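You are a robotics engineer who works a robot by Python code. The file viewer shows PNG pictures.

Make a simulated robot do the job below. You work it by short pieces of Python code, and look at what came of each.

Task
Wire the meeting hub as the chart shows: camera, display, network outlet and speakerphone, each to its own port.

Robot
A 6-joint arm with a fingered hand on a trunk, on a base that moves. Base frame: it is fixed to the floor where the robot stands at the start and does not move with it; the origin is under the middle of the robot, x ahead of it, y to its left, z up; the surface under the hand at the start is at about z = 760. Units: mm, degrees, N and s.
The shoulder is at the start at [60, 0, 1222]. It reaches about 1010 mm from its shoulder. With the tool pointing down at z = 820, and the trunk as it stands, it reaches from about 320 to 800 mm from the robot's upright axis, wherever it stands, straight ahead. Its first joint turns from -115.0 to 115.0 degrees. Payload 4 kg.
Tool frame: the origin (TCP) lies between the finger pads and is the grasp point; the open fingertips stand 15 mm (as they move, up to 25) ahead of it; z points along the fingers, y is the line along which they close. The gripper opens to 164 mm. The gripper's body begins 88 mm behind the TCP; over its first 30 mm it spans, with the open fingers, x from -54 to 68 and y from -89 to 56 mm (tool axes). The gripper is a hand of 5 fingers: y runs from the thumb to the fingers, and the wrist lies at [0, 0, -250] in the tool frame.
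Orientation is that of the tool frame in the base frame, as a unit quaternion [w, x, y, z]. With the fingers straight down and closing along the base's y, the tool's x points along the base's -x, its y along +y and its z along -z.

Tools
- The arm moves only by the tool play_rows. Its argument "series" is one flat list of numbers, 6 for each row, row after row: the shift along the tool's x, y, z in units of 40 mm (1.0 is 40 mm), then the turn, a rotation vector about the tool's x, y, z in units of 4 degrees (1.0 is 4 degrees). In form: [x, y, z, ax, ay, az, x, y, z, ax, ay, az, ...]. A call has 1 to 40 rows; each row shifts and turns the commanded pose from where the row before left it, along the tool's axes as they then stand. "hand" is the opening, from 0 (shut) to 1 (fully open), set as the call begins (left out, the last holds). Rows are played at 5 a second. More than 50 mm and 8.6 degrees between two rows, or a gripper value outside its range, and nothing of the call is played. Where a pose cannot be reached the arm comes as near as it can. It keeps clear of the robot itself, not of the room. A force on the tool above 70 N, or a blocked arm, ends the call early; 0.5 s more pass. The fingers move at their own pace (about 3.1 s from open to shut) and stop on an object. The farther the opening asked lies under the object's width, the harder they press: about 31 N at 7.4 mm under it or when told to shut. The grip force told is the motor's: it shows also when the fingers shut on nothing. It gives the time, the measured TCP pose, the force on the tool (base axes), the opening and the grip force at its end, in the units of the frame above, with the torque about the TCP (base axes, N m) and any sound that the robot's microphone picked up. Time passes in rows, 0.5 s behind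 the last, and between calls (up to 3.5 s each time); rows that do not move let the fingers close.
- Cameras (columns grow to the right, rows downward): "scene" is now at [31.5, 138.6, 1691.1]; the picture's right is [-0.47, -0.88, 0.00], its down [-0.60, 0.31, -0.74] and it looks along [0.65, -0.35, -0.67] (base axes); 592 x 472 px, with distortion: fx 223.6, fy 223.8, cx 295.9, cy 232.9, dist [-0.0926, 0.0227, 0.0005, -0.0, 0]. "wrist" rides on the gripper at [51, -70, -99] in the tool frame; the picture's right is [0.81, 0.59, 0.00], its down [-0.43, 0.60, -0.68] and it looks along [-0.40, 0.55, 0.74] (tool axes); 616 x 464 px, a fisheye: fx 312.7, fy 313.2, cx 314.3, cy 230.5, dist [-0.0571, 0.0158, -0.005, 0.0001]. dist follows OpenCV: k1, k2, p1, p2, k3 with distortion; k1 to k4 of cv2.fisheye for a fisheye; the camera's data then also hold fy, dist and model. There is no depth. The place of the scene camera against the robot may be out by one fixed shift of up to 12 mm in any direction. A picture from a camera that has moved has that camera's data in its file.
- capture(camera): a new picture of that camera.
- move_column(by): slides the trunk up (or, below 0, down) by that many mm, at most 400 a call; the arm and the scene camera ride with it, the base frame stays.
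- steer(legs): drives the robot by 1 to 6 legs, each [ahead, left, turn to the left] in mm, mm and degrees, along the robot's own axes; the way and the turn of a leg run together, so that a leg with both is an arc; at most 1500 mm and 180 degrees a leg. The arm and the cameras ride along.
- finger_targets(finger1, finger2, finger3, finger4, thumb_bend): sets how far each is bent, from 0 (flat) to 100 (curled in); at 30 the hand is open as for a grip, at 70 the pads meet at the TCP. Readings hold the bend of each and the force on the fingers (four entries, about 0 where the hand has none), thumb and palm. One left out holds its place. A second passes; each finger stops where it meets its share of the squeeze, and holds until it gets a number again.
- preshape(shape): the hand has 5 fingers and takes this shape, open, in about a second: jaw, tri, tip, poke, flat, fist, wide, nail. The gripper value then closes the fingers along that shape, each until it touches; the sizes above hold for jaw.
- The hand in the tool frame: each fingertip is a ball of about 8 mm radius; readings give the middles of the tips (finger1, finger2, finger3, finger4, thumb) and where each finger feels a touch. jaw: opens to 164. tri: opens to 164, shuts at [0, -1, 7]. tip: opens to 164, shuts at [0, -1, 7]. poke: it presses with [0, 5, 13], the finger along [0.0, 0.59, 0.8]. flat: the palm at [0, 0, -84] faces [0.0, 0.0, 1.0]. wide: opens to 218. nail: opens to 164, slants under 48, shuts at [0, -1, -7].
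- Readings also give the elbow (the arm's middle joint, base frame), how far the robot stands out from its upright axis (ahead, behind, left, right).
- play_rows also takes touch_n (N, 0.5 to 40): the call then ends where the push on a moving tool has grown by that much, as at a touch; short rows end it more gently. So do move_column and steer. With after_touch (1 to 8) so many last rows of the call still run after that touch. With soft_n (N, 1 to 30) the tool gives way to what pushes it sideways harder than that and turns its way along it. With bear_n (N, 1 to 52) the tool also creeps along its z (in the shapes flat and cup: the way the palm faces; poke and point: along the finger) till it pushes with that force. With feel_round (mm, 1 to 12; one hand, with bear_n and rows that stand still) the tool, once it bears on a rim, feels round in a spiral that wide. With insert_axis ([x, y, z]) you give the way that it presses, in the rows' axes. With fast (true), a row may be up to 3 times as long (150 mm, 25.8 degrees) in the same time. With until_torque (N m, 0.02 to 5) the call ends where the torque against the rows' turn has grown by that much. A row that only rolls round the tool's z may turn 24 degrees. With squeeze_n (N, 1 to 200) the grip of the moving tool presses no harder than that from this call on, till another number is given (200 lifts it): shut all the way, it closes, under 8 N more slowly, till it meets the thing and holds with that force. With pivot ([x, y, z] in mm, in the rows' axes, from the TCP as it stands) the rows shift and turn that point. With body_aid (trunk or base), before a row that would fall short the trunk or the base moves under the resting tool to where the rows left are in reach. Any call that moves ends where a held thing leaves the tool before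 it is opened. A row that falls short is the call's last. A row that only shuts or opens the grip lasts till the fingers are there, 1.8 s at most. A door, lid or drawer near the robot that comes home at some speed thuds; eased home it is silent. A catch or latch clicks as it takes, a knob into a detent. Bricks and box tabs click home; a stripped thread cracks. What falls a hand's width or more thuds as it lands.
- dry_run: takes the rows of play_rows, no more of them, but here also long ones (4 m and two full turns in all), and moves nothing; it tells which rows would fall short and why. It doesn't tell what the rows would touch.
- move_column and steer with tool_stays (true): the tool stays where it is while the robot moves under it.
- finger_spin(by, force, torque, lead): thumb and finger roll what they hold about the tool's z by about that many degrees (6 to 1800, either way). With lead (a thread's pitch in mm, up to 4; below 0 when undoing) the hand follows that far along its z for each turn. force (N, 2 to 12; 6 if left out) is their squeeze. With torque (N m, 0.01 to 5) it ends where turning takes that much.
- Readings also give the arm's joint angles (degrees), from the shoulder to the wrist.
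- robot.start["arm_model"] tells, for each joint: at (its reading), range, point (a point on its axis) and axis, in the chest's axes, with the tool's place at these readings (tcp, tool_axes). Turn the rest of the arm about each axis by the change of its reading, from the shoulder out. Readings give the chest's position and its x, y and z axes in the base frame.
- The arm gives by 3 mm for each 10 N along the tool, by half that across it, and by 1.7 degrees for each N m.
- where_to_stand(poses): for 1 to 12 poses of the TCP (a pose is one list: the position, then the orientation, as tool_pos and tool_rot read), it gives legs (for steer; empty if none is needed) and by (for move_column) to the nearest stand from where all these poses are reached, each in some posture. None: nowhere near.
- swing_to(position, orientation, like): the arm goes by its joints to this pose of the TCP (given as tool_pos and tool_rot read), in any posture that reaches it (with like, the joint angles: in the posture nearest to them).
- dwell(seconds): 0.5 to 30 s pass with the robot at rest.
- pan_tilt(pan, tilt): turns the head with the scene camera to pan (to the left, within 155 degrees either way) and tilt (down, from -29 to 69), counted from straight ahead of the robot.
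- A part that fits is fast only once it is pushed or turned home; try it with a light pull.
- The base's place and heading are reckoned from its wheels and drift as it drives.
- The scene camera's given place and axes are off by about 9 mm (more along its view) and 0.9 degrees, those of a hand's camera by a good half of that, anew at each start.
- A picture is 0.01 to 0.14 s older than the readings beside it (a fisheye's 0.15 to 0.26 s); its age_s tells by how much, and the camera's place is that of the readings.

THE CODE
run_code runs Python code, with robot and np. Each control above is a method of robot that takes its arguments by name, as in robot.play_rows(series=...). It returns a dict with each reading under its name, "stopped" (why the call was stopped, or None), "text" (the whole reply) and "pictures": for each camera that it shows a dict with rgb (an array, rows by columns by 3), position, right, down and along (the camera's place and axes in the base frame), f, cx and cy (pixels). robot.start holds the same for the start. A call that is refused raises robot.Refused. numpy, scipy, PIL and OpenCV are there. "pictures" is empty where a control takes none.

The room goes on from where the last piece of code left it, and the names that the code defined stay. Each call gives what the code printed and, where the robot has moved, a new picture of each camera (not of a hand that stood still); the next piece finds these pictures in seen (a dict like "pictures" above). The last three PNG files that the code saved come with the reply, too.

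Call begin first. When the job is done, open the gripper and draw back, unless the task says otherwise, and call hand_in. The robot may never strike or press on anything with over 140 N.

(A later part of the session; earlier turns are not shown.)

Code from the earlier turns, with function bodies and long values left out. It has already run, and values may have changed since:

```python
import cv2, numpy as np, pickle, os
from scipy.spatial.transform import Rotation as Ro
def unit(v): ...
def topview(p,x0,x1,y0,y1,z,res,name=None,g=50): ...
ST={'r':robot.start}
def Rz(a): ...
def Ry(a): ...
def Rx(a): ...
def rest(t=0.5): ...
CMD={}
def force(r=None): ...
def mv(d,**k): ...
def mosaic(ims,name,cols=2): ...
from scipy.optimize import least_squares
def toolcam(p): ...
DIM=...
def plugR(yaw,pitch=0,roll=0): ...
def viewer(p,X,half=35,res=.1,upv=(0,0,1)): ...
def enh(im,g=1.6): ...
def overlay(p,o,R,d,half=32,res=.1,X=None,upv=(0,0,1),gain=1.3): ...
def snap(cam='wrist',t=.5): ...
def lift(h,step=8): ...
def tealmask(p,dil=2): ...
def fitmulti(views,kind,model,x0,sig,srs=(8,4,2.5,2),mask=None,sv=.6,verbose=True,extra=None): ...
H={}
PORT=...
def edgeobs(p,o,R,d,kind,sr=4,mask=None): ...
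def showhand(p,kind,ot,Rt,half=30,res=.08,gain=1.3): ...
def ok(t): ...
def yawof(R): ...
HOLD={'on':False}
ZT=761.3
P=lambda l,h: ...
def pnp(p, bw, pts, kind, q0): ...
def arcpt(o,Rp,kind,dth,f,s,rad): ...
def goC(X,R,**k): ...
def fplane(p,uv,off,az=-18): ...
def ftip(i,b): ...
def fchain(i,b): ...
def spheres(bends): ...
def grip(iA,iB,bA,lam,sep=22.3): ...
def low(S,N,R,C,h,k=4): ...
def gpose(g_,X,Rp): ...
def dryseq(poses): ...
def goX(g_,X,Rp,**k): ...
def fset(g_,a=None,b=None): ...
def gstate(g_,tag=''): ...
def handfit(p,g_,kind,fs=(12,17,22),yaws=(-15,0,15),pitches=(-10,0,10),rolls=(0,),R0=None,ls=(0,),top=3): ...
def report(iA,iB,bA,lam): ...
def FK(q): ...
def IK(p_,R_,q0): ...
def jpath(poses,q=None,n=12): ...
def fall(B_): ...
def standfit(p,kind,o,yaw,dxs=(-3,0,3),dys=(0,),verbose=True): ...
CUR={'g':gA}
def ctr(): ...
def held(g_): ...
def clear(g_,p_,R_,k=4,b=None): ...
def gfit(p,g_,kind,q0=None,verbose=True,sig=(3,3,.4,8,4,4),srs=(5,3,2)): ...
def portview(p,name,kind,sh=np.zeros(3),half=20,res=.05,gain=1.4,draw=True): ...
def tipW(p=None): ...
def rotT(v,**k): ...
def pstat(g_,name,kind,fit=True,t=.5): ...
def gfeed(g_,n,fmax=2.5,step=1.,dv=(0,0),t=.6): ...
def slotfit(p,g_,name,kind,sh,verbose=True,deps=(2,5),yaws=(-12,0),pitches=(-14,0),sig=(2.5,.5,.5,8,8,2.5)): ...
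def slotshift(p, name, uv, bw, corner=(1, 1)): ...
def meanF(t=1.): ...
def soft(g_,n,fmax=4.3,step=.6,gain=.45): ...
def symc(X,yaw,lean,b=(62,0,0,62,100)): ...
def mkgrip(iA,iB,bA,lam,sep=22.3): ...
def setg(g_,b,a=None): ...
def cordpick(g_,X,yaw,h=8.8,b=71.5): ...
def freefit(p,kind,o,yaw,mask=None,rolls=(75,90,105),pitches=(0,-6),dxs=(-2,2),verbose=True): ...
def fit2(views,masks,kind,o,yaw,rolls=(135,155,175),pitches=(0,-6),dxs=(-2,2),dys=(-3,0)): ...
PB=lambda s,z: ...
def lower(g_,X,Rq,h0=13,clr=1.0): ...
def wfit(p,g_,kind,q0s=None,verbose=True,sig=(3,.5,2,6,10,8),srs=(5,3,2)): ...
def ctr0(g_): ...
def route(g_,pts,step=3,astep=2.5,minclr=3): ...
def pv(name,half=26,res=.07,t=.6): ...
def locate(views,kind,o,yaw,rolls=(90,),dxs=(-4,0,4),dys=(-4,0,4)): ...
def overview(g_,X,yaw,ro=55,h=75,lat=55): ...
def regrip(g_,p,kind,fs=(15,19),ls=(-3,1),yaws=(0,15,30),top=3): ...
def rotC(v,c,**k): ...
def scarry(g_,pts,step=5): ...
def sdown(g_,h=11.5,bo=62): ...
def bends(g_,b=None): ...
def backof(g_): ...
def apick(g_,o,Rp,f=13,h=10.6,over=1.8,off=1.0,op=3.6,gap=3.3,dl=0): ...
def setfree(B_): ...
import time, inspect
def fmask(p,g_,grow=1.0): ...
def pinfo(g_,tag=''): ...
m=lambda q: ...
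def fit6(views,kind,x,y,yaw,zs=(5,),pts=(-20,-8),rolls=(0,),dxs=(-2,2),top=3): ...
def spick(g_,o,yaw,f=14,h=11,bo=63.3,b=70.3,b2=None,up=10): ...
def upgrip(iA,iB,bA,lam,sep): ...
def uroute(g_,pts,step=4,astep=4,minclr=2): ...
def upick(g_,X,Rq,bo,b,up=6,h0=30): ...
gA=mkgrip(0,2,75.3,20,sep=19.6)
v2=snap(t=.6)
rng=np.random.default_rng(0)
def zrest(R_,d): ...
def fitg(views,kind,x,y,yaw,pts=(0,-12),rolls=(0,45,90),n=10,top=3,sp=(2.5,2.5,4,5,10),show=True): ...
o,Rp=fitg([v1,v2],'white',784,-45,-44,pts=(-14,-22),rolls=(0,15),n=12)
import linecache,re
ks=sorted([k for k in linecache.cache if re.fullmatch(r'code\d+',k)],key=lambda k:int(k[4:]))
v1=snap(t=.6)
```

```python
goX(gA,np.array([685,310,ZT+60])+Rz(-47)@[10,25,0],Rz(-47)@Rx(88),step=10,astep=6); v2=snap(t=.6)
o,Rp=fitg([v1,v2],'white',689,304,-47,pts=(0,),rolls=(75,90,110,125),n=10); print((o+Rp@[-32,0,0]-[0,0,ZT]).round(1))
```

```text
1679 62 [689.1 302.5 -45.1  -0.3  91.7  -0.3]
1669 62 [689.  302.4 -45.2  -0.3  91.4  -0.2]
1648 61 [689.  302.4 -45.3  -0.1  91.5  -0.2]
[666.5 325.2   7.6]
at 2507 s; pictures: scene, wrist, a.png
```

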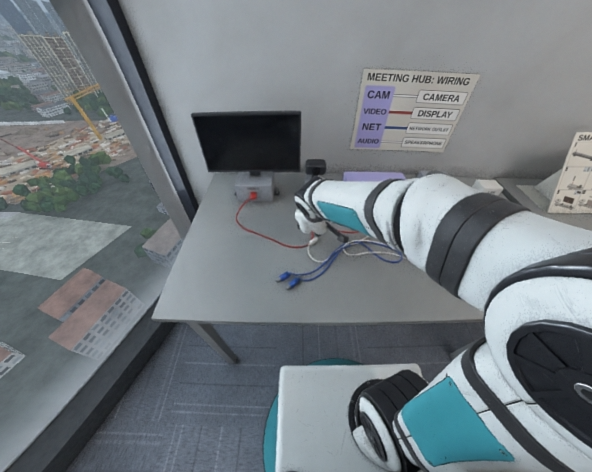

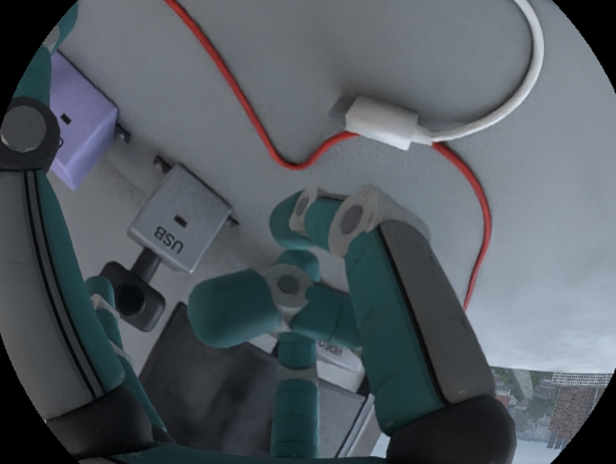

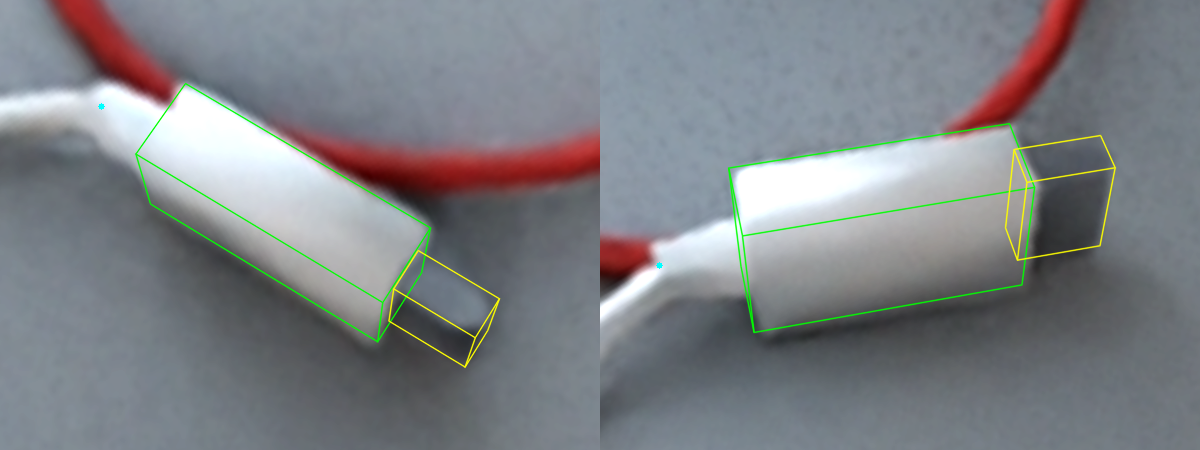

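```python
gB=mkgrip(0,2,75.3,20); yw=yawof(Rp)
apick(gB,o,Rp,f=13,h=12.6,over=1.2)
if held(gB):
    c=ctr0(gB); goX(gB,[672,280,ZT+19],Rz(-58)@Rx(90),step=3,astep=3); rest(.5); gstate(gB)
    mv([0,0,-6],step=1.5,touch_n=1.5,show=False); rest(.5); gstate(gB,'set')
fset(gB,None,60); rest(.7); mv(Rz(-58)@[0,-2,0],step=1,show=False); lift(12,step=2)
goX(gB,np.array([672,280,ZT+60])+Rz(-58)@[5,25,0],Rz(-58)@Rx(88),step=10,astep=6); v1=snap(t=.6)
goX(gB,np.array([672,280,ZT+70])+Rz(-58)@[10,50,0],Rz(-58)@Rx(55),step=10,astep=6); v2=snap(t=.6)
topview(v2,600,760,200,360,ZT+5,.25,'b.png',20);
```

```text
[(4.6, 'desk', 'f3.tip'), (119.1, 'cambase', 'f4.tip'), (135.7, 'camhead', 'f4.tip')]
err [-0.8  0.6  1.2]
down A [-1.9  0.  -0.8] B [-17.7  24.1   5.8] sep 29.6 n [ 0.53 -0.82 -0.22] ff [0.0, 0.0, 0.1, 0.0, 0.1] h [12.7 15.2] F [0.5 0.4 0. ] touch None None
near A [-1.9  0.  -0.8] B [-16.5  22.1   6.4] sep 27.4 n [ 0.53 -0.81 -0.26] ff [0.1, 0.1, 0.0, 0.0, 0.0] h [13.6 15. ] F [ 0.  -0.1 -0. ] touch None None
shut A [ 0.6 -0.5  0.1] B [-12.   17.2   6.8] sep 22.7 n [ 0.55 -0.78 -0.29] ff [4.9, 0.0, 4.6, 0.0, 0.1] h [11.9 12.7] F [-0.3 -0.3  1.1] touch [-2.4, 5.5, 6.2] [-8.4, 11.6, 5.0]
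lift A [0.9 0.  0.7] B [-12.   17.2   6.8] sep 22.3 n [ 0.58 -0.77 -0.27] ff [4.4, 0.0, 4.5, 0.1, 0.0] h [15.  16.4] F [ 0.1 -0.4  0.4] touch [-4.0, 5.5, 4.2] [-8.6, 12.0, 5.9]
lift A [0.9 0.  0.7] B [-12.   17.2   6.8] sep 22.3 n [ 0.58 -0.77 -0.27] ff [4.6, 0.0, 4.5, 0.0, 0.0] h [18.7 20.1] F [-0.2 -0.   0.2] touch [-2.2, 5.3, 3.8] [-7.8, 12.6, 6.1]
 A [0.9 0.  0.7] B [-12.   17.2   6.8] sep 22.3 n [ 0.58 -0.77 -0.27] ff [4.5, 0.0, 4.5, 0.1, 0.0] h [17.2 18.7] F [ 0.1  0.1 -0.1] touch [-3.3, 5.3, 3.8] [-8.1, 11.4, 6.2]
set A [0.9 0.  0.7] B [-12.   17.2   6.8] sep 22.3 n [ 0.58 -0.77 -0.27] ff [4.5, 0.1, 4.5, 0.0, 0.1] h [12.2 13.7] F [-0.2  0.  -0.2] touch [-2.5, 4.6, 4.1] [-8.2, 13.1, 5.9]
at 2536 s; pictures: scene, wrist, b.png
```

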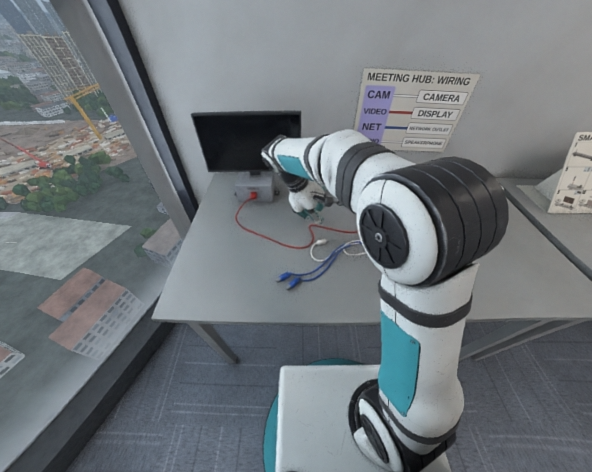

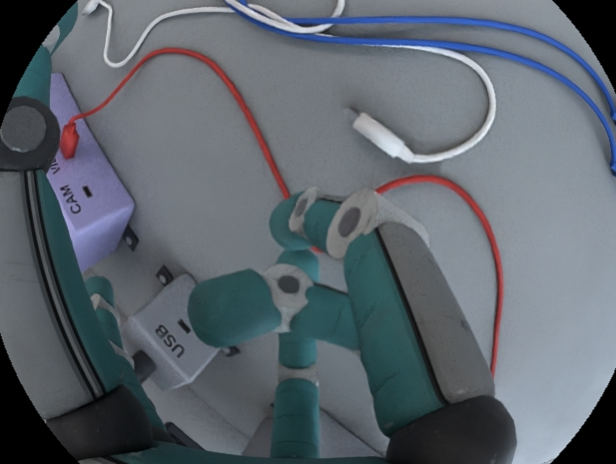

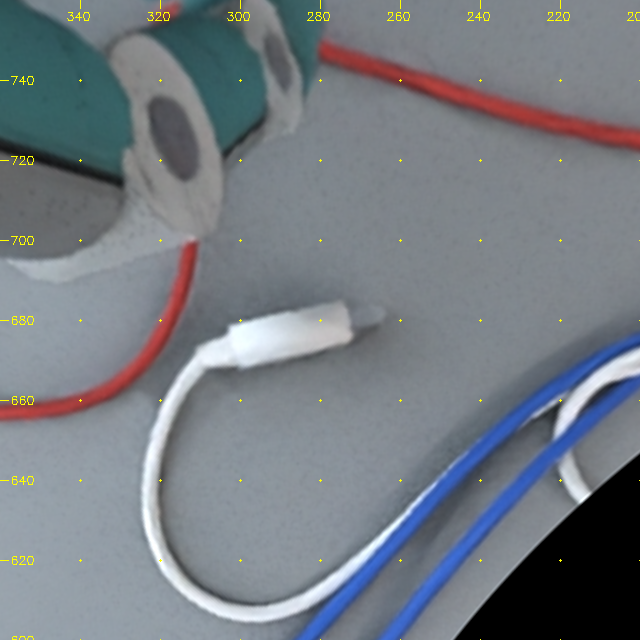

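```python
o,Rp=fitg([v1,v2],'white',679,274,-78,pts=(0,),rolls=(85,95),n=6); yw=yawof(Rp); print((o+Rp@[-32.5,0,0]-[0,0,ZT]).round(1))
for bA in (74,75.3):
  for lam in (12,16,20):
    for dl in (-4,0,3):
        g_=mkgrip(0,2,bA,lam,sep=19.6); p_,R_=gpose(g_,[700,280,ZT+9.5],Rz(0)@Rx(90-dl)); S,N=spheres(bends(g_)); h=(p_+S[:,:3]@R_.T)[:,2]-S[:,3]-ZT
        lowest={k:round(h[N==k].min(),1) for k in ('f1.tip','f1.2','f3.tip','f5.tip','cam')}
        print(bA,lam,dl,lowest,'port',clear(g_,*gpose(g_,PORT['camera']+[-32.5,0,0],Rx(-dl)),k=2))
```

```text
887 39 [680.4 273.7 -72.7  -3.6 102.3   0.4]
354 16 [678.1 273.2 -77.   -0.1 108.7   0.3]
207 12 [678.1 273.1 -77.5   0.6  92.2  -0.3]
[670.7 304.7  10.8]
74 12 -4 {'f1.tip': np.float64(0.8), 'f1.2': np.float64(2.2), 'f3.tip': np.float64(2.2), 'f5.tip': np.float64(2.5), 'cam': np.float64(55.0)} port [(-15.3, 'camhead', 'f5.tip'), (-3.8, 'screen', 'f5.1')]
74 12 0 {'f1.tip': np.float64(1.5), 'f1.2': np.float64(3.3), 'f3.tip': np.float64(1.5), 'f5.tip': np.float64(9.5), 'cam': np.float64(64.0)} port [(-16.5, 'camhead', 'f5.2'), (-7.3, 'screen', 'f5.1')]
74 12 3 {'f1.tip': np.float64(2.0), 'f1.2': np.float64(4.2), 'f3.tip': np.float64(1.0), 'f5.tip': np.float64(14.7), 'cam': np.float64(70.5)} port [(-17.0, 'camhead', 'f5.2'), (-7.3, 'screen', 'f5.1')]
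74 16 -4 {'f1.tip': np.float64(0.8), 'f1.2': np.float64(1.9), 'f3.tip': np.float64(2.2), 'f5.tip': np.float64(7.5), 'cam': np.float64(53.7)} port [(-14.9, 'camhead', 'f5.2'), (-3.5, 'screen', 'f5.1')]
74 16 0 {'f1.tip': np.float64(1.5), 'f1.2': np.float64(3.1), 'f3.tip': np.float64(1.5), 'f5.tip': np.float64(14.5), 'cam': np.float64(62.7)} port [(-16.3, 'camhead', 'f5.2'), (-5.6, 'screen', 'f5.1')]
74 16 3 {'f1.tip': np.float64(2.0), 'f1.2': np.float64(3.9), 'f3.tip': np.float64(1.0), 'f5.tip': np.float64(19.7), 'cam': np.float64(69.2)} port [(-17.2, 'camhead', 'f5.2'), (-10.6, 'screen', 'f5.1')]
74 20 -4 {'f1.tip': np.float64(0.8), 'f1.2': np.float64(1.7), 'f3.tip': np.float64(2.2), 'f5.tip': np.float64(12.3), 'cam': np.float64(52.1)} port [(-14.6, 'camhead', 'f5.2'), (-1.9, 'screen', 'f5.1')]
74 20 0 {'f1.tip': np.float64(1.5), 'f1.2': np.float64(2.8), 'f3.tip': np.float64(1.5), 'f5.tip': np.float64(19.3), 'cam': np.float64(61.1)} port [(-16.0, 'camhead', 'f5.2'), (-7.8, 'screen', 'f5.1')]
74 20 3 {'f1.tip': np.float64(2.0), 'f1.2': np.float64(3.6), 'f3.tip': np.float64(1.0), 'f5.tip': np.float64(24.5), 'cam': np.float64(67.6)} port [(-16.7, 'camhead', 'f5.tip'), (-8.1, 'screen', 'f5.1')]
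75.3 12 -4 {'f1.tip': np.float64(0.8), 'f1.2': np.float64(0.9), 'f3.tip': np.float64(2.2), 'f5.tip': np.float64(-9.1), 'cam': np.float64(37.4)} port [(-12.5, 'camhead', 'f5.tip'), (5.9, 'screen', 'f5.1')]
75.3 12 0 {'f1.tip': np.float64(1.5), 'f1.2': np.float64(2.1), 'f3.tip': np.float64(1.5), 'f5.tip': np.float64(-1.9), 'cam': np.float64(47.0)} port [(-13.5, 'camhead', 'f5.1'), (2.7, 'screen', 'f5.1')]
75.3 12 3 {'f1.tip': np.float64(2.0), 'f1.2': np.float64(2.9), 'f3.tip': np.float64(1.0), 'f5.tip': np.float64(3.5), 'cam': np.float64(53.9)} port [(-12.8, 'camhead', 'f5.1'), (-1.2, 'screen', 'f5.1')]
75.3 16 -4 {'f1.tip': np.float64(0.8), 'f1.2': np.float64(0.4), 'f3.tip': np.float64(2.2), 'f5.tip': np.float64(-4.6), 'cam': np.float64(35.9)} port [(-12.2, 'camhead', 'f5.tip'), (7.3, 'screen', 'f5.1')]
75.3 16 0 {'f1.tip': np.float64(1.5), 'f1.2': np.float64(1.8), 'f3.tip': np.float64(1.5), 'f5.tip': np.float64(2.6), 'cam': np.float64(45.4)} port [(-13.5, 'camhead', 'f5.1'), (2.1, 'screen', 'f5.1')]
75.3 16 3 {'f1.tip': np.float64(2.0), 'f1.2': np.float64(2.6), 'f3.tip': np.float64(1.0), 'f5.tip': np.float64(8.0), 'cam': np.float64(52.4)} port [(-12.6, 'camhead', 'f5.2'), (-0.4, 'screen', 'f5.1')]
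75.3 20 -4 {'f1.tip': np.float64(0.8), 'f1.2': np.float64(-0.5), 'f3.tip': np.float64(2.2), 'f5.tip': np.float64(-0.1), 'cam': np.float64(34.1)} port [(-11.9, 'camhead', 'f5.tip'), (7.0, 'screen', 'f5.1')]
75.3 20 0 {'f1.tip': np.float64(1.5), 'f1.2': np.float64(1.5), 'f3.tip': np.float64(1.5), 'f5.tip': np.float64(7.1), 'cam': np.float64(43.7)} port [(-12.0, 'camhead', 'f5.tip'), (2.8, 'screen', 'f5.1')]
75.3 20 3 {'f1.tip': np.float64(2.0), 'f1.2': np.float64(2.4), 'f3.tip': np.float64(1.0), 'f5.tip': np.float64(12.5), 'cam': np.float64(50.6)} port [(-12.8, 'camhead', 'f5.2'), (-0.9, 'screen', 'f5.1')]
at 2536 s; pictures: a.png
```

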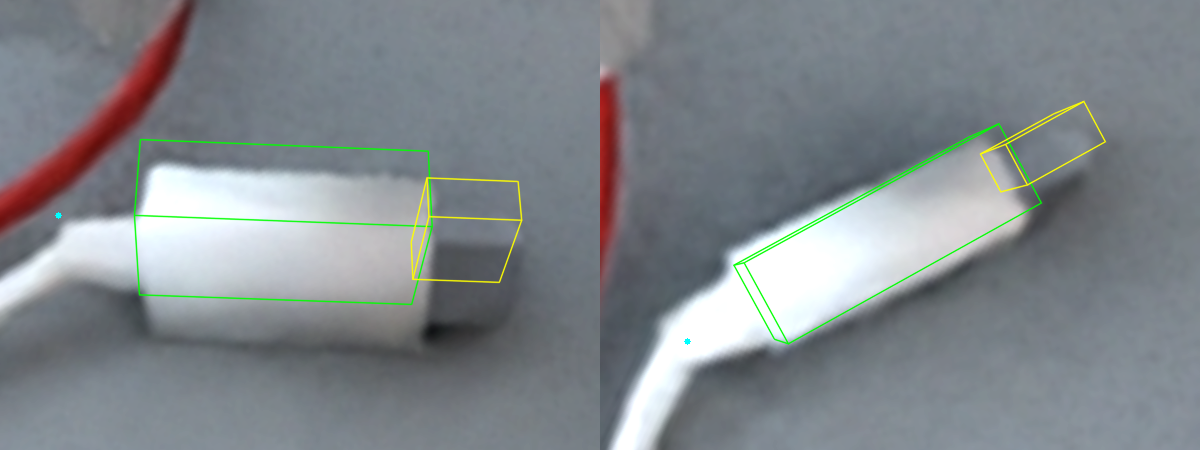

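```python
def look1(p,kind,o,yaw,rolls=(90,),n=4,mask=None,dxs=(-3,0,3),dys=(-3,0,3)):
    d=DIM[kind]; mk=tealmask(p,2) if mask is None else mask; res=[]
    def m(q):
        R_=plugR(q[2],0,q[3]); return [(np.array([q[0],q[1],q[4]+zrest(R_,d)]),R_,d)]
    for ro in rolls:
      for dx in dxs:
        for dy in dys:
            f=np.array([o[0],o[1],0])+Rz(yaw)@[dx,dy,0]
            q,_=fitmulti([p],kind,m,[f[0],f[1],yaw,ro,ZT],[4,4,6,3,.5],srs=(6,3,2),sv=.01,mask=mk,verbose=False)
            ob=edgeobs(p,*m(q)[0],kind,1.2,mk); res.append((sum(min(w[5],30) for w in ob),len(ob),q))
    res.sort(key=lambda a:-a[0]); print([(round(a[0]),a[1],(a[2]-[0,0,0,0,ZT]).round(1).tolist()) for a in res[:3]])
    return m(res[0][2])[0][:2]
for v in (v1,v2): o,Rp=look1(v,'white',[678,273.5],-77)
yw=yawof(Rp); gA=mkgrip(0,2,75.3,18,sep=19.6); CUR['g']=gA; fset(gA,75.3,gA['bB']-3.6)
def over(g_,o,yaw,f,h,gap=3.3,dl=0,**k):
    s=g_['side']; nW=(Rz(yaw)@Rx(90*s))[:,2]; X=np.array([o[0],o[1],ZT+h])+Rz(yaw)@[-f,0,0]+nW*gap; R_=Rz(yaw)@Rx((90-dl)*s)
    c=clear(g_,*gpose(g_,X,R_),k=2); assert all(k_[0]>(-1 if k_[1]=='desk' else 5) for k_ in c),c
    k.setdefault('step',8); goX(g_,X,R_,astep=4,**k)
over(gA,o,yw,32.7,40); over(gA,o,yw,32.7,24,step=3); v3=snap(t=1.)
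o3,R3=look1(v3,'white',o,yw,mask=fmask(v3,gA)); mosaic([overlay(v3,o3,R3,DIM['white'],30,.08)],'a.png',1)
```

```text
[(1431, 57, [677.7, 272.1, -77.0, 91.0, -0.6]), (1431, 57, [677.6, 272.1, -77.0, 91.0, -0.6]), (1431, 57, [677.6, 272.1, -77.0, 91.0, -0.6])]
[(1692, 58, [678.8, 274.0, -77.3, 92.2, -0.1]), (1691, 58, [678.8, 274.1, -77.4, 92.3, -0.1]), (1691, 58, [678.8, 274.1, -77.4, 92.3, -0.1])]
[(718, 33, [676.0, 274.4, -76.6, 89.7, -0.1]), (716, 33, [676.4, 274.3, -76.7, 90.0, -0.2]), (715, 33, [676.3, 274.4, -76.6, 90.0, -0.2])]
at 2542 s; pictures: scene, wrist, a.png
```

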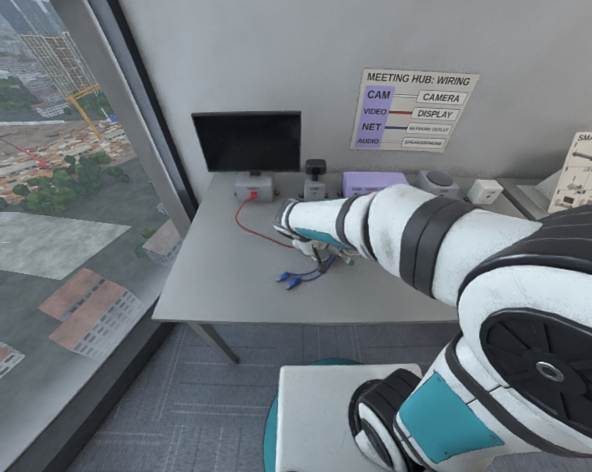

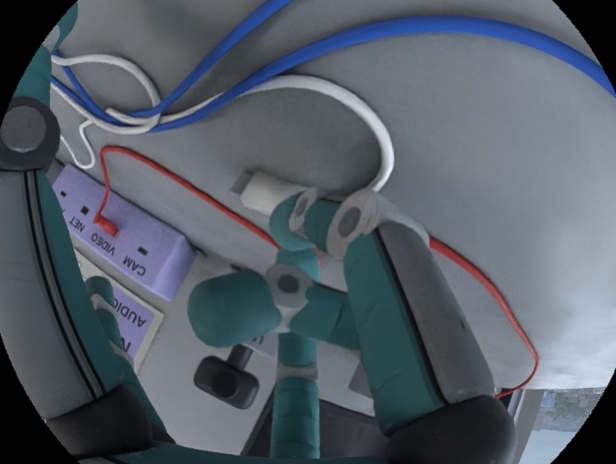

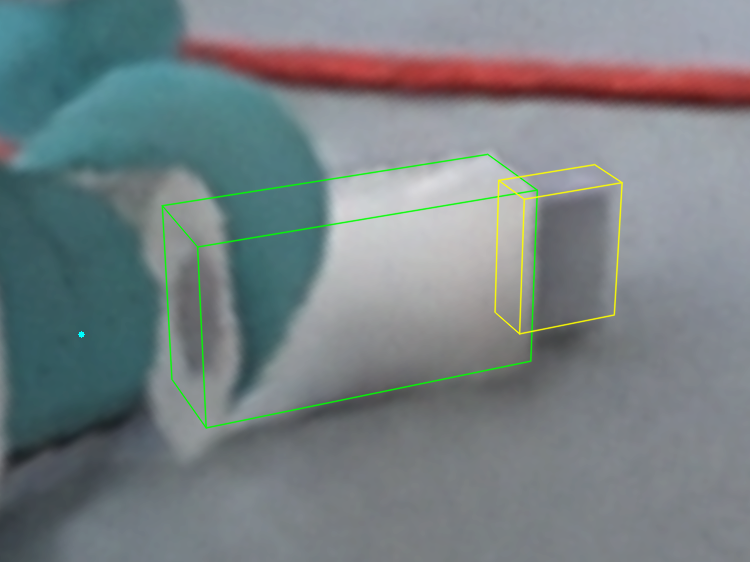

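```python
def feeldesk(g_,n=8,step=.6,thr=.35):
    for i in range(n):
        ff=ST['r']['finger forces']
        if max(ff[:5])>thr or force()[2]>.9: break
        mv([0,0,-step],step=1,show=False); rest(.5)
    gstate(g_,f'touch{i}'); return i
def bootclose(g_,yaw,gap=3.3,off=.8,over_=1.9,upz=1.4):
    s=g_['side']; nW=(Rz(yaw)@Rx(90*s))[:,2]
    mv(-nW*(gap-off)+[0,0,upz],step=1,show=False); rest(.5); gstate(g_,'ready')
    fset(g_,None,g_['bB']-1.8); rest(.5); gstate(g_,'near')
    g_['b']=g_['bB']+over_; fset(g_,None,g_['b']); gstate(g_,'shut'); g_.pop('q',None)
    for i in range(2):
        mv([0,0,4],step=1,show=False); rest(.6); gstate(g_,'lift')
yw=-76.8; hd=Rz(yw)[:,0]; lf=Rz(yw)[:,1]
c=v3['tp']+v3['tR']@gA['C']; ax=(c-o3)@hd; om=(o+o3)/2; lat=(c-om)@lf; print('ax',ax,'lat',lat,'h',c[2]-ZT)
mv(hd*(-32.7-ax)+lf*(-3.3-lat)+[0,0,11.5-(c[2]-ZT)],step=2,touch_n=2.5,show=False); rest(.5); gstate(gA,'low')
k=feeldesk(gA); v4=snap(t=.6)
o4,R4=look1(v4,'white',o3,yw,mask=fmask(v4,gA),dxs=(-2,2),dys=(-2,2)); c=v4['tp']+v4['tR']@gA['C']; print('ax',(c-o4)@hd,'lat',(c-o4)@lf,'h',c[2]-ZT)
mosaic([overlay(v4,o4,R4,DIM['white'],30,.08)],'a.png',1)
```

```text
ax -31.06152427411872 lat -3.557410522377494 h 22.635725922363008
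low A [-0.7 -0.4 -0.5] B [-15.9  21.8   6.9] sep 27.9 n [ 0.54 -0.8  -0.27] ff [0.0, 0.0, 0.0, 0.0, 0.0] h [14.3 16.9] F [-0.1  0.1  0.3] touch None None
touch7 A [-0.7 -0.4 -0.5] B [-15.9  21.8   6.9] sep 27.9 n [ 0.54 -0.8  -0.27] ff [0.0, 0.0, 0.0, 0.1, 0.0] h [ 7.4 10.1] F [-0.  -0.2  0.1] touch None None
[(949, 33, [676.6, 274.8, -73.9, 90.9, 0.4]), (949, 33, [676.7, 274.7, -73.9, 90.7, 0.4]), (948, 33, [676.8, 274.7, -73.8, 90.5, 0.4])]
ax -33.27200570590331 lat -1.131160611697482 h 7.253545535940361
at 2552 s; pictures: scene, wrist, a.png
```

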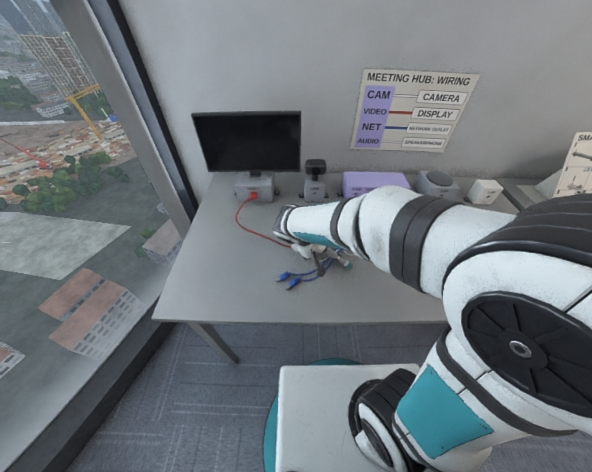

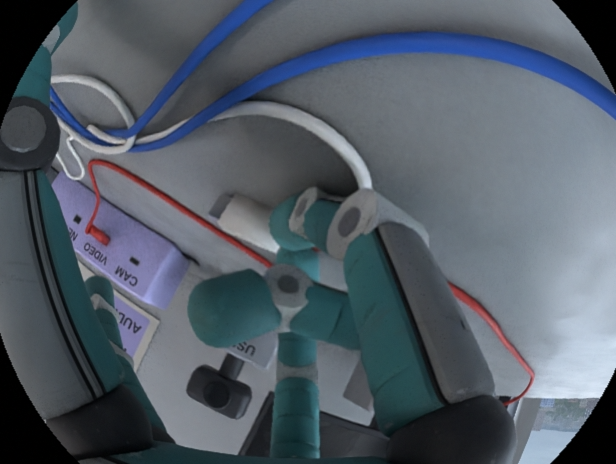

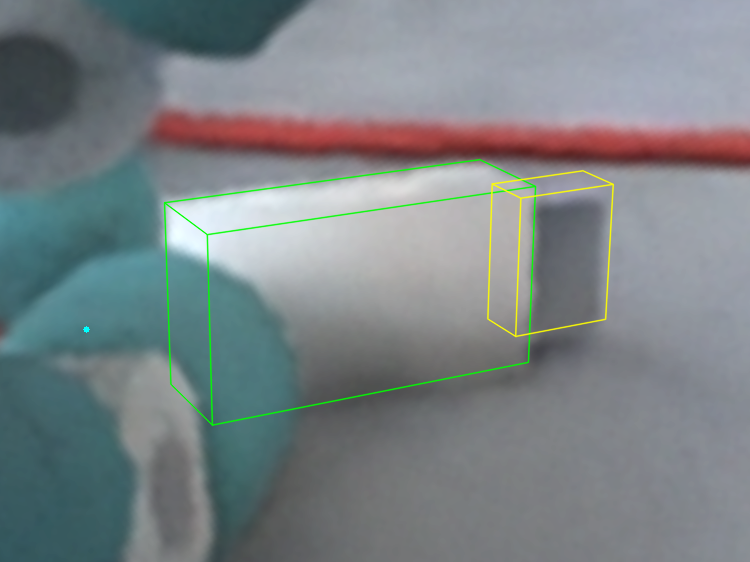

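```python
k=feeldesk(gA,n=6,step=.5); print(CMD['p']+CMD['R']@gA['C']-[0,0,ZT]); print(ST['r']['finger forces'],ST['r'].get('touch'))
```

```text
touch2 A [-1.6  0.5 -1.2] B [-15.9  21.8   6.9] sep 26.9 n [ 0.53 -0.79 -0.3 ] ff [1.6, 0.0, 0.0, 0.0, 0.0] h [8.1 9.7] F [ 0.3 -0.2  1.2] touch [21.2, -5.8, -5.2] None
[667.87 306.9    6.25]
[1.6, 0.0, 0.0, 0.0, 0.0, 0.0] [[21.2, -5.8, -5.2], None, None, None, None]
at 2554 s; pictures: scene, wrist
```

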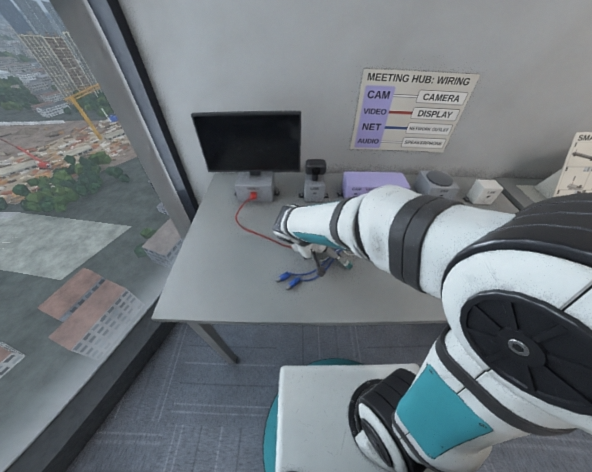

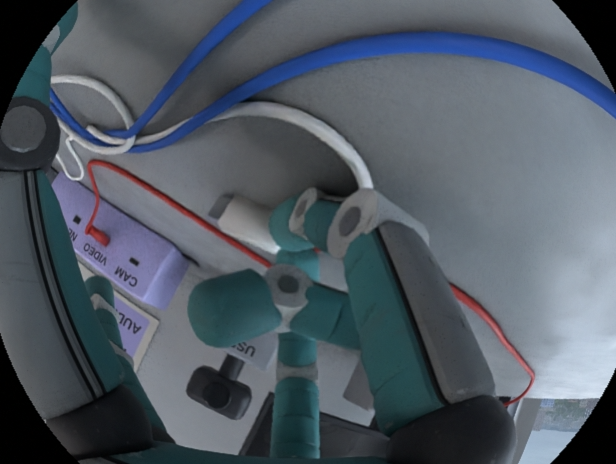

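```python
bootclose(gA,yw,gap=1.8,off=.8,upz=2.0); p=snap(t=.5)
mosaic([enh(viewer(p,ctr()+hd*15,32,.08,upv=(0,0,1))[0],1.3)],'a.png',1)
```

```text
ready A [-1.5 -0.1 -0.7] B [-15.9  21.8   6.9] sep 27.3 n [ 0.53 -0.8  -0.28] ff [0.0, 0.0, 0.1, 0.0, 0.0] h [ 8.8 10.9] F [-0.3 -0.3 -0.2] touch None None
near A [-1.5 -0.1 -0.7] B [-12.8  18.4   7.1] sep 23.0 n [ 0.49 -0.8  -0.34] ff [0.1, 0.0, 0.1, 0.0, 0.1] h [8.8 8.9] F [-0.   0.1 -0.2] touch None None
shut A [0.4 0.2 0.4] B [-9.  14.4  7.1] sep 18.3 n [ 0.51 -0.78 -0.37] ff [4.9, 0.1, 4.7, 0.0, 0.0] h [8.6 8.5] F [0.3 0.5 2.4] touch [-2.4, 3.7, 3.6] [-6.2, 10.1, 7.3]
lift A [-0.1  0.3 -1.2] B [-9.6 13.4  6.3] sep 17.8 n [ 0.53 -0.73 -0.42] ff [4.8, 0.1, 4.0, 0.0, 0.0] h [12.6 11.8] F [ 0.5 -0.2  0.2] touch [-2.9, 5.2, 3.8] [-5.2, 8.3, 5.2]
lift A [-0.1  0.3 -1.2] B [-9.6 13.4  6.3] sep 17.8 n [ 0.53 -0.73 -0.42] ff [4.8, 0.1, 4.0, 0.0, 0.0] h [16.4 15.6] F [ 0.3  0.3 -0.1] touch [-3.9, 5.5, 3.9] [-6.1, 9.2, 4.7]
at 2562 s; pictures: scene, wrist, a.png
```

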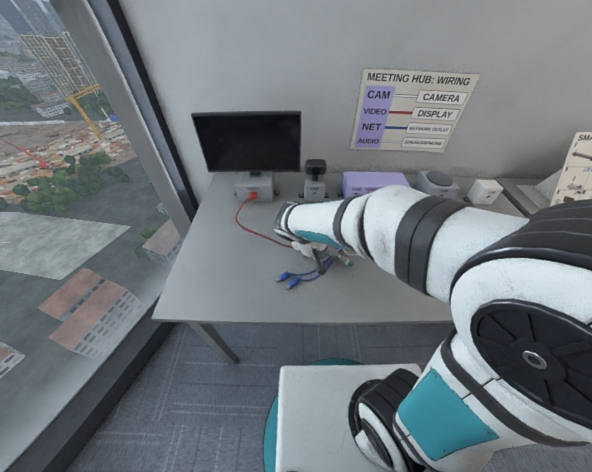

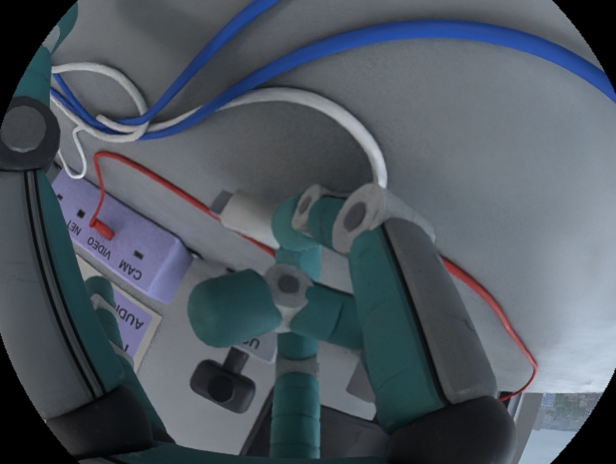

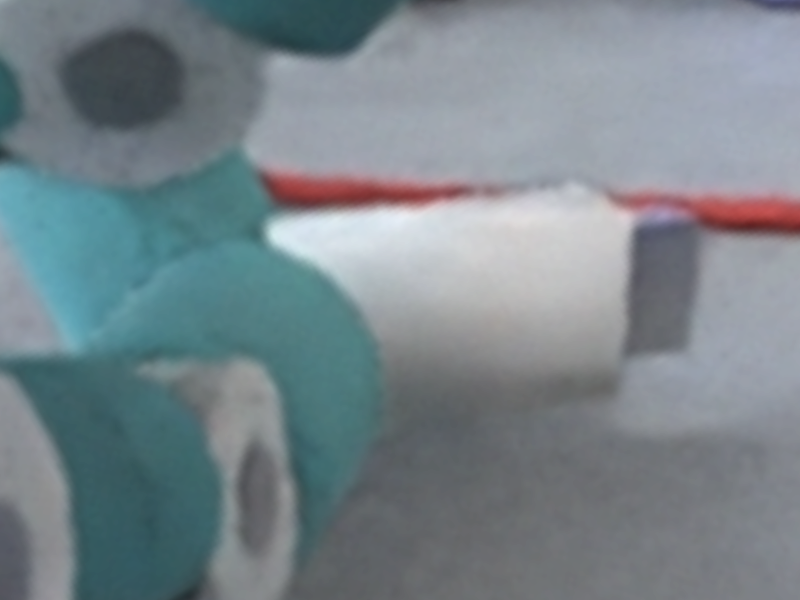

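```python
def bfit(p,g_,kind,q0s=None,verbose=True,sig=(2.5,1.5,.7,6,6,8),srs=(5,3,2),n=0):
    t=np.array(p['read']['fingertips']); mid=(t[g_['iA']]+t[g_['iB']])/2; tc=toolcam(p); d=DIM[kind]; mk=fmask(p,g_); out=[]
    def m(q):
        R_=g_['M']@Rz(q[3])@Ry(q[4])@Rx(q[5]); return [(mid+R_@q[:3],R_,d)]
    def run(q0):
        q0=np.array(q0,float); q0[1:3]*=.5
        q,_=fitmulti([tc],kind,m,q0,sig,srs=srs,sv=.01,mask=mk,verbose=False); ob=edgeobs(tc,*m(q)[0],kind,1.0,mk); out.append((sum(min(w[5],30) for w in ob),len(ob),q))
    for q0 in (q0s or [g_['q']]): run(q0)
    for i in range(n):
        out.sort(key=lambda a:-a[0]); run(out[0][2]+rng.normal(size=6)*[1.5,.5,0,4,4,5]*(i>0))
    out.sort(key=lambda a:-a[0]); q=out[0][2]; o,R_,_=m(q)[0]; g_['q']=q; H.update(kind=kind,o=o,R=R_)
    if verbose: print([(round(a[0]),a[1],a[2].round(1).tolist()) for a in out[:3]],'world ypr',Ro.from_matrix(p['tR']@R_).as_euler('ZYX',degrees=True).round(1))
    return showhand(p,kind,o,R_,26,.08)
HOLD['on']=True
im=bfit(p,gA,'white',[[f,0,0,y,pt,0] for f in (32,35) for y in (-6,0,6) for pt in (-5,5)],n=5); mosaic([im],'a.png',1); pinfo(gA)
```

```text
[(839, 29, [32.5, -0.4, 0.0, -0.9, -2.5, -1.7]), (838, 29, [32.5, -0.5, 0.0, -0.8, -2.7, -1.3]), (810, 28, [32.7, -0.5, -0.0, -1.1, -1.7, -1.3])] world ypr [-80.1   0.5  88.1]
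 pusher [-30.1  44.1  34.6] A [-32.5   0.5   8.9] B [-32.6   0.4  -8.9] bend [ 75. 100.  66.   0.   0.] ff [4.8, 0.0, 4.1, 0.0, 0.0, 0.0] F [ 0.1 -0.1 -0.4]
at 2562 s; pictures: a.png
```

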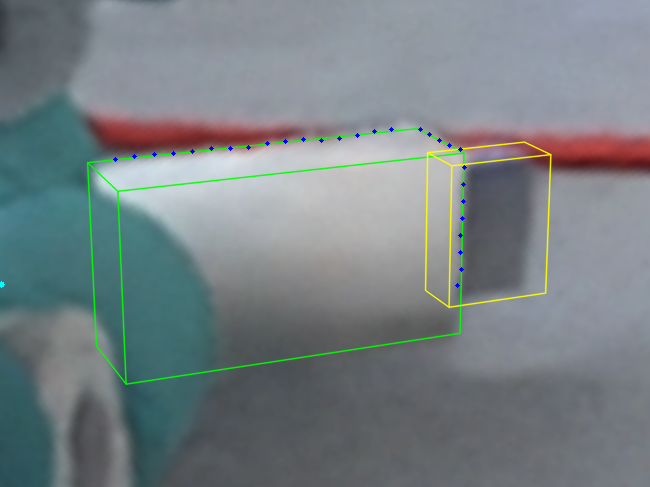

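```python
pts=[([680,298,ZT+38],-70,90),([705,268,ZT+50],-45,85),([740,215,ZT+60],-20,60),([770,170,ZT+62],-5,30),([790,148,ZT+60],0,0)]
jpath([gpose(gA,X,Rz(y)@Rx(r)) for X,y,r in pts])
ok_=route(gA,pts,step=4,astep=3); p=snap(t=.6); gstate(gA)
im=bfit(p,gA,'white',n=4); mosaic([im],'a.png',1)
```

```text
[-26.  -2.   0. 129. -40.  40.  -6.]  J7 -6.0 7.0 min|J6| 40.0 J4max 129.0
[-13.  -4.   0. 127. -19.  31. -59.]  J7 -59.0 -9.0 min|J6| 31.0 J4max 129.0
[ -9.   6.   0. 112. -22.  47. -94.]  J7 -94.0 -62.0 min|J6| 32.0 J4max 126.0
[-14.  14.   0. 107. -50.  57. -95.]  J7 -95.0 -93.0 min|J6| 48.0 J4max 112.0
[-19.  25.   0. 107. -76.  72. -86.]  J7 -94.0 -86.0 min|J6| 58.0 J4max 107.0
[680. 298. 799.] -70 90 (30.0, 'desk', 'f3.tip') ff 4.8 4.0 F [-0.1 -0.2 -0.1] J [-26.  -2.   0. 128. -40.  40.  -6.]
[705. 268. 811.] -45 85 (41.1, 'desk', 'f3.tip') ff 4.8 3.9 F [ 0.1 -0.1  0.2] J [-13.  -4.   0. 127. -18.  31. -59.]
[740. 215. 821.] -20 60 (47.1, 'desk', 'f3.tip') ff 4.8 3.6 F [-0.   0.2  0. ] J [-10.   6.   0. 112. -22.  47. -94.]
[770. 170. 823.] -5 30 (33.7, 'cambase', 'f4.2') ff 5.1 3.8 F [ 0.2 -0.4  0.4] J [-14.  14.   0. 108. -50.  57. -95.]
[790. 148. 821.] 0 0 (27.1, 'desk', 'f3.1') ff 5.1 3.8 F [-0.1  0.6 -0.2] J [-20.  25.   0. 108. -77.  72. -85.]
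 A [-0.1  0.3 -1.2] B [-9.6 13.4  6.3] sep 17.8 n [ 0.53 -0.73 -0.42] ff [5.0, 0.0, 3.9, 0.0, 0.0] h [70.4 52.6] F [-0.1  0.1 -0.2] touch [-1.5, 4.6, 4.4] [-6.6, 9.1, 4.8]
[(871, 35, [35.9, -2.2, -0.0, -4.6, 9.3, -0.1]), (871, 35, [35.8, -2.1, 0.1, -4.7, 9.5, -0.9]), (871, 35, [35.7, -2.2, 0.0, -4.6, 9.0, -0.7])] world ypr [-4.2  8.9  0.2]
at 2580 s; pictures: scene, wrist, a.png
```

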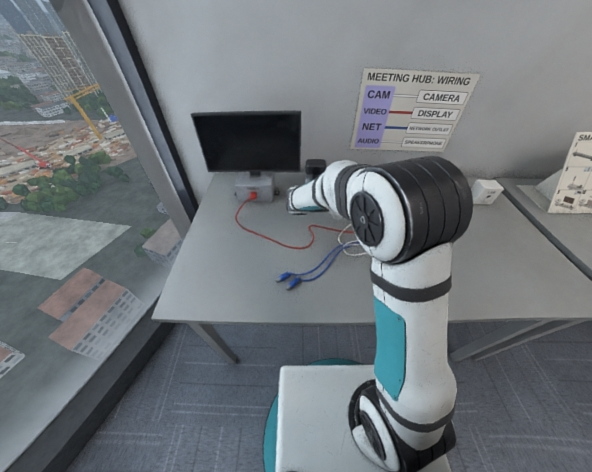

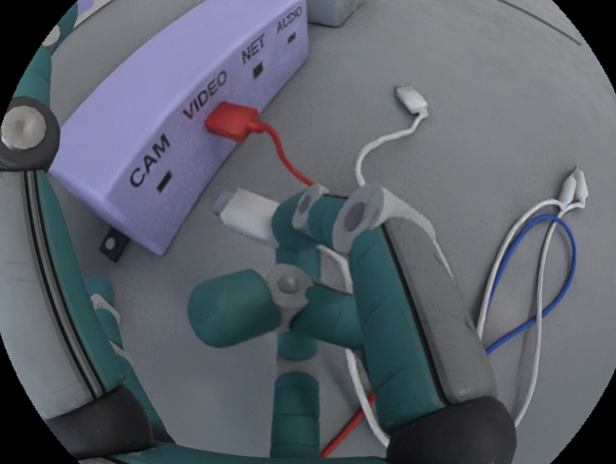

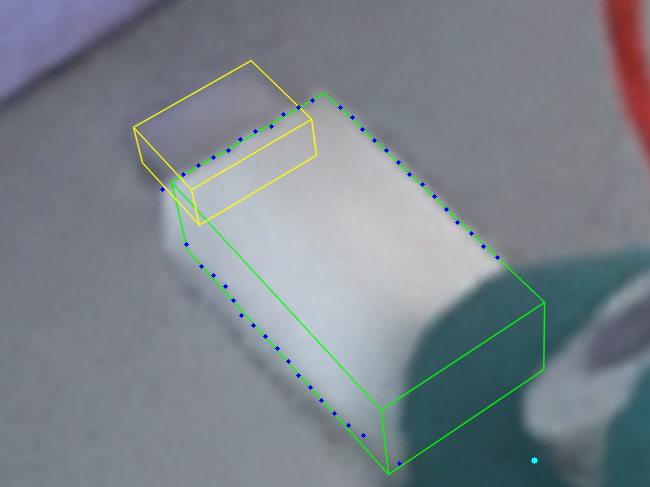

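```python
qn=gA['q'].copy(); t=np.array(p['read']['fingertips']); mid=(t[0]+t[2])/2
def showq(p,g_,kind,q,half=26,res=.06):
    t=np.array(p['read']['fingertips']); mid=(t[g_['iA']]+t[g_['iB']])/2; R_=g_['M']@Rz(q[3])@Ry(q[4])@Rx(q[5]); return showhand(p,kind,mid+R_@np.array(q[:3]),R_,half,res)
ims=[showq(p,gA,'white',[32.5,-.4,0,-.9,-2.5,-1.7])]
ims.append(bfit(p,gA,'white',[[32.5,-.4,0,y,-2,r] for y in (-4,0) for r in (-12,0,12)],sig=(.7,.7,.5,6,6,10),n=6))
print([i.shape for i in ims]); mosaic([cv2.resize(i,(700,525)) for i in ims],'a.png',2)
```

```text
[(745, 30, [33.2, -1.9, 0.3, -1.9, 2.4, -7.9]), (714, 29, [32.8, -1.9, 0.3, -1.5, 1.1, -8.6]), (713, 29, [32.7, -1.9, 0.4, -1.2, 1.0, -8.8])] world ypr [-1.5  1.9 -7.7]
[(650, 866, 3), (487, 650, 3)]
at 2580 s; pictures: a.png
```

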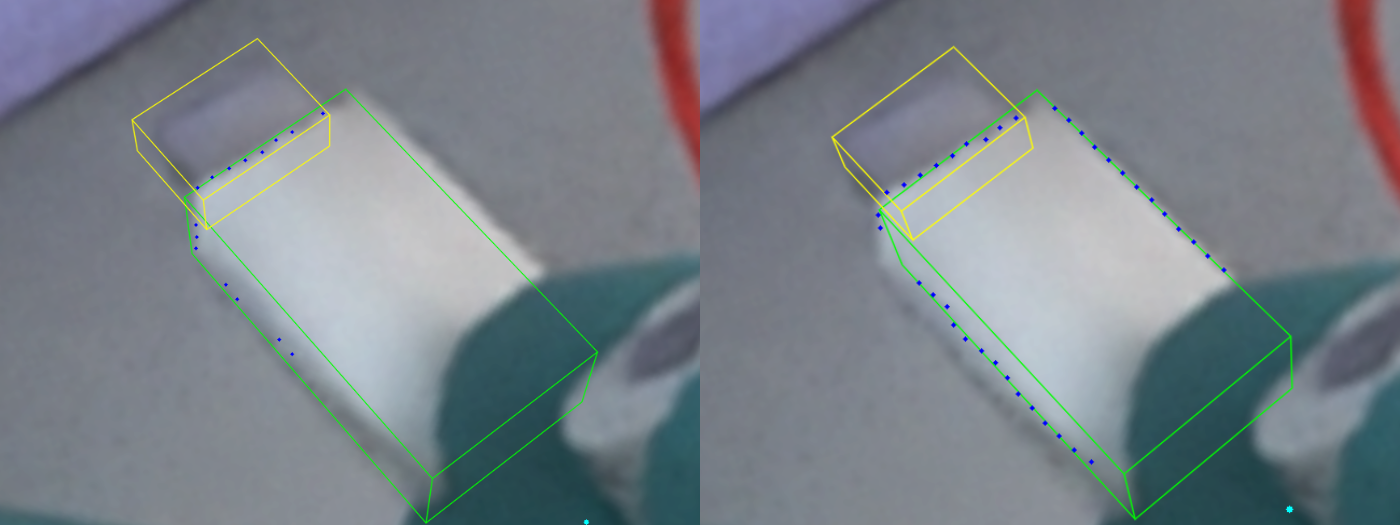

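```python
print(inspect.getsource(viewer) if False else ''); 
tc=toolcam(p); R_=gA['M']; Xc=mid+R_@[22,0,0]
out=viewer(tc,Xc,20,.05); print([type(a) for a in out], out[0].shape)
im=enh(out[0],1.5).copy()
for x in range(0,im.shape[1],50): cv2.line(im,(x,0),(x,8),(255,255,0),1); cv2.putText(im,str(x),(x+2,18),0,.35,(255,255,0),1)
for y in range(0,im.shape[0],50):
    cv2.putText(im,str(y),(2,y+4),0,.35,(255,255,0),1)
    for x in range(0,im.shape[1],50): cv2.circle(im,(x,y),1,(255,0,0),-1)
mosaic([im],'a.png',1); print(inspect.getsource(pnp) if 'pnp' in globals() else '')
```

```text
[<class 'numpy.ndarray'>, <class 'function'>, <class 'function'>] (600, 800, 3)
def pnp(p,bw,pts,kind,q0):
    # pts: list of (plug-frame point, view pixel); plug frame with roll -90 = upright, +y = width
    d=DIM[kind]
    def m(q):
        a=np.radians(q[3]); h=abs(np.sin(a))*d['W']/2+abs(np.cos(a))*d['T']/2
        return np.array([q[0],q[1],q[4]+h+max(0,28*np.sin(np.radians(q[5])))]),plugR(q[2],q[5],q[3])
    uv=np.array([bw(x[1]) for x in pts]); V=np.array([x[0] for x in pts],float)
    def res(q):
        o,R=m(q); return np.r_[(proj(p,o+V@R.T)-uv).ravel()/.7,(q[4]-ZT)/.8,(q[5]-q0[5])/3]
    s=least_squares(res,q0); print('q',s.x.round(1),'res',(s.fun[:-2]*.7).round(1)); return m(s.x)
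at 2580 s; pictures: a.png
```

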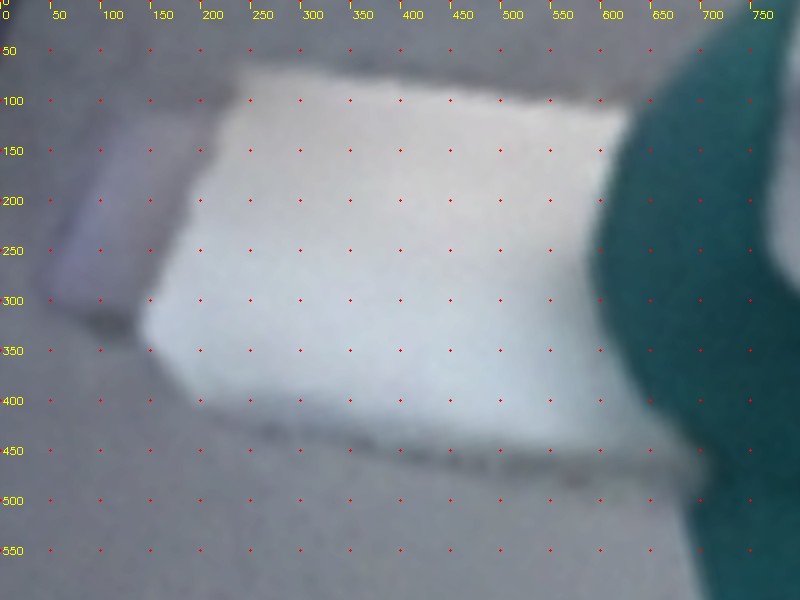

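```python
def handpnp(p,g_,kind,fw,pts,lines,q0,sig):
    t=np.array(p['read']['fingertips']); mid=(t[g_['iA']]+t[g_['iB']])/2; q0=np.array(q0,float)
    def m(q):
        R_=g_['M']@Rz(q[3])@Ry(q[4])@Rx(q[5]); return mid+R_@q[:3],R_
    def res(q):
        o,R_=m(q); P=lambda V:np.array(fw(o+np.array(V,float)@R_.T)); r=[(P([a])[0]-b)/6 for a,b in pts]
        for a,b,c in lines:
            A_,B_=P([a,b]); u=unit(B_-A_); r.append([((c-A_)@[-u[1],u[0]])/5])
        return np.r_[np.concatenate(r),(q-q0)/sig]
    s=least_squares(res,q0); print('q',s.x.round(1),'res',s.fun.round(1)); o,R_=m(s.x); H.update(kind=kind,o=o,R=R_); g_['q']=s.x
    print('world ypr',Ro.from_matrix(p['tR']@R_).as_euler('ZYX',degrees=True).round(1)); return s.x
w,tt=7.55,4.35
print(out[1](np.array([Xc])))
for sg in ([1,1,.6,10,10,15],[3,2,1.5,10,10,15]):
  q=handpnp(p,gA,'white',out[1],[([0,-w,tt],[243,62]),([0,w,tt],[137,330]),([0,w,-tt],[213,427])],[([0,-w,tt],[-28,-w,tt],np.array([630,107])),([0,w,-tt],[-28,w,-tt],np.array([590,487]))],[32.5,-.3,0,0,0,0],np.array(sg))
mosaic([showq(p,gA,'white',q)],'a.png',1)
```

```text
[[400. 300.]]
q [31.8 -1.3  1.   0.7 -0.9  5. ] res [-0.   2.   1.4  0.4 -1.6 -2.4 -2.4  1.9 -0.7 -1.   1.6  0.1 -0.1  0.3]
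world ypr [ 1.  -1.4  5.2]
q [30.5 -0.1  3.6  0.6 -0.1  5.4] res [ 0.2  1.5  1.1  0.6 -1.4 -1.7 -1.2  1.4 -0.7  0.1  2.4  0.1 -0.   0.4]
world ypr [ 0.9 -0.5  5.7]
at 2580 s; pictures: a.png
```

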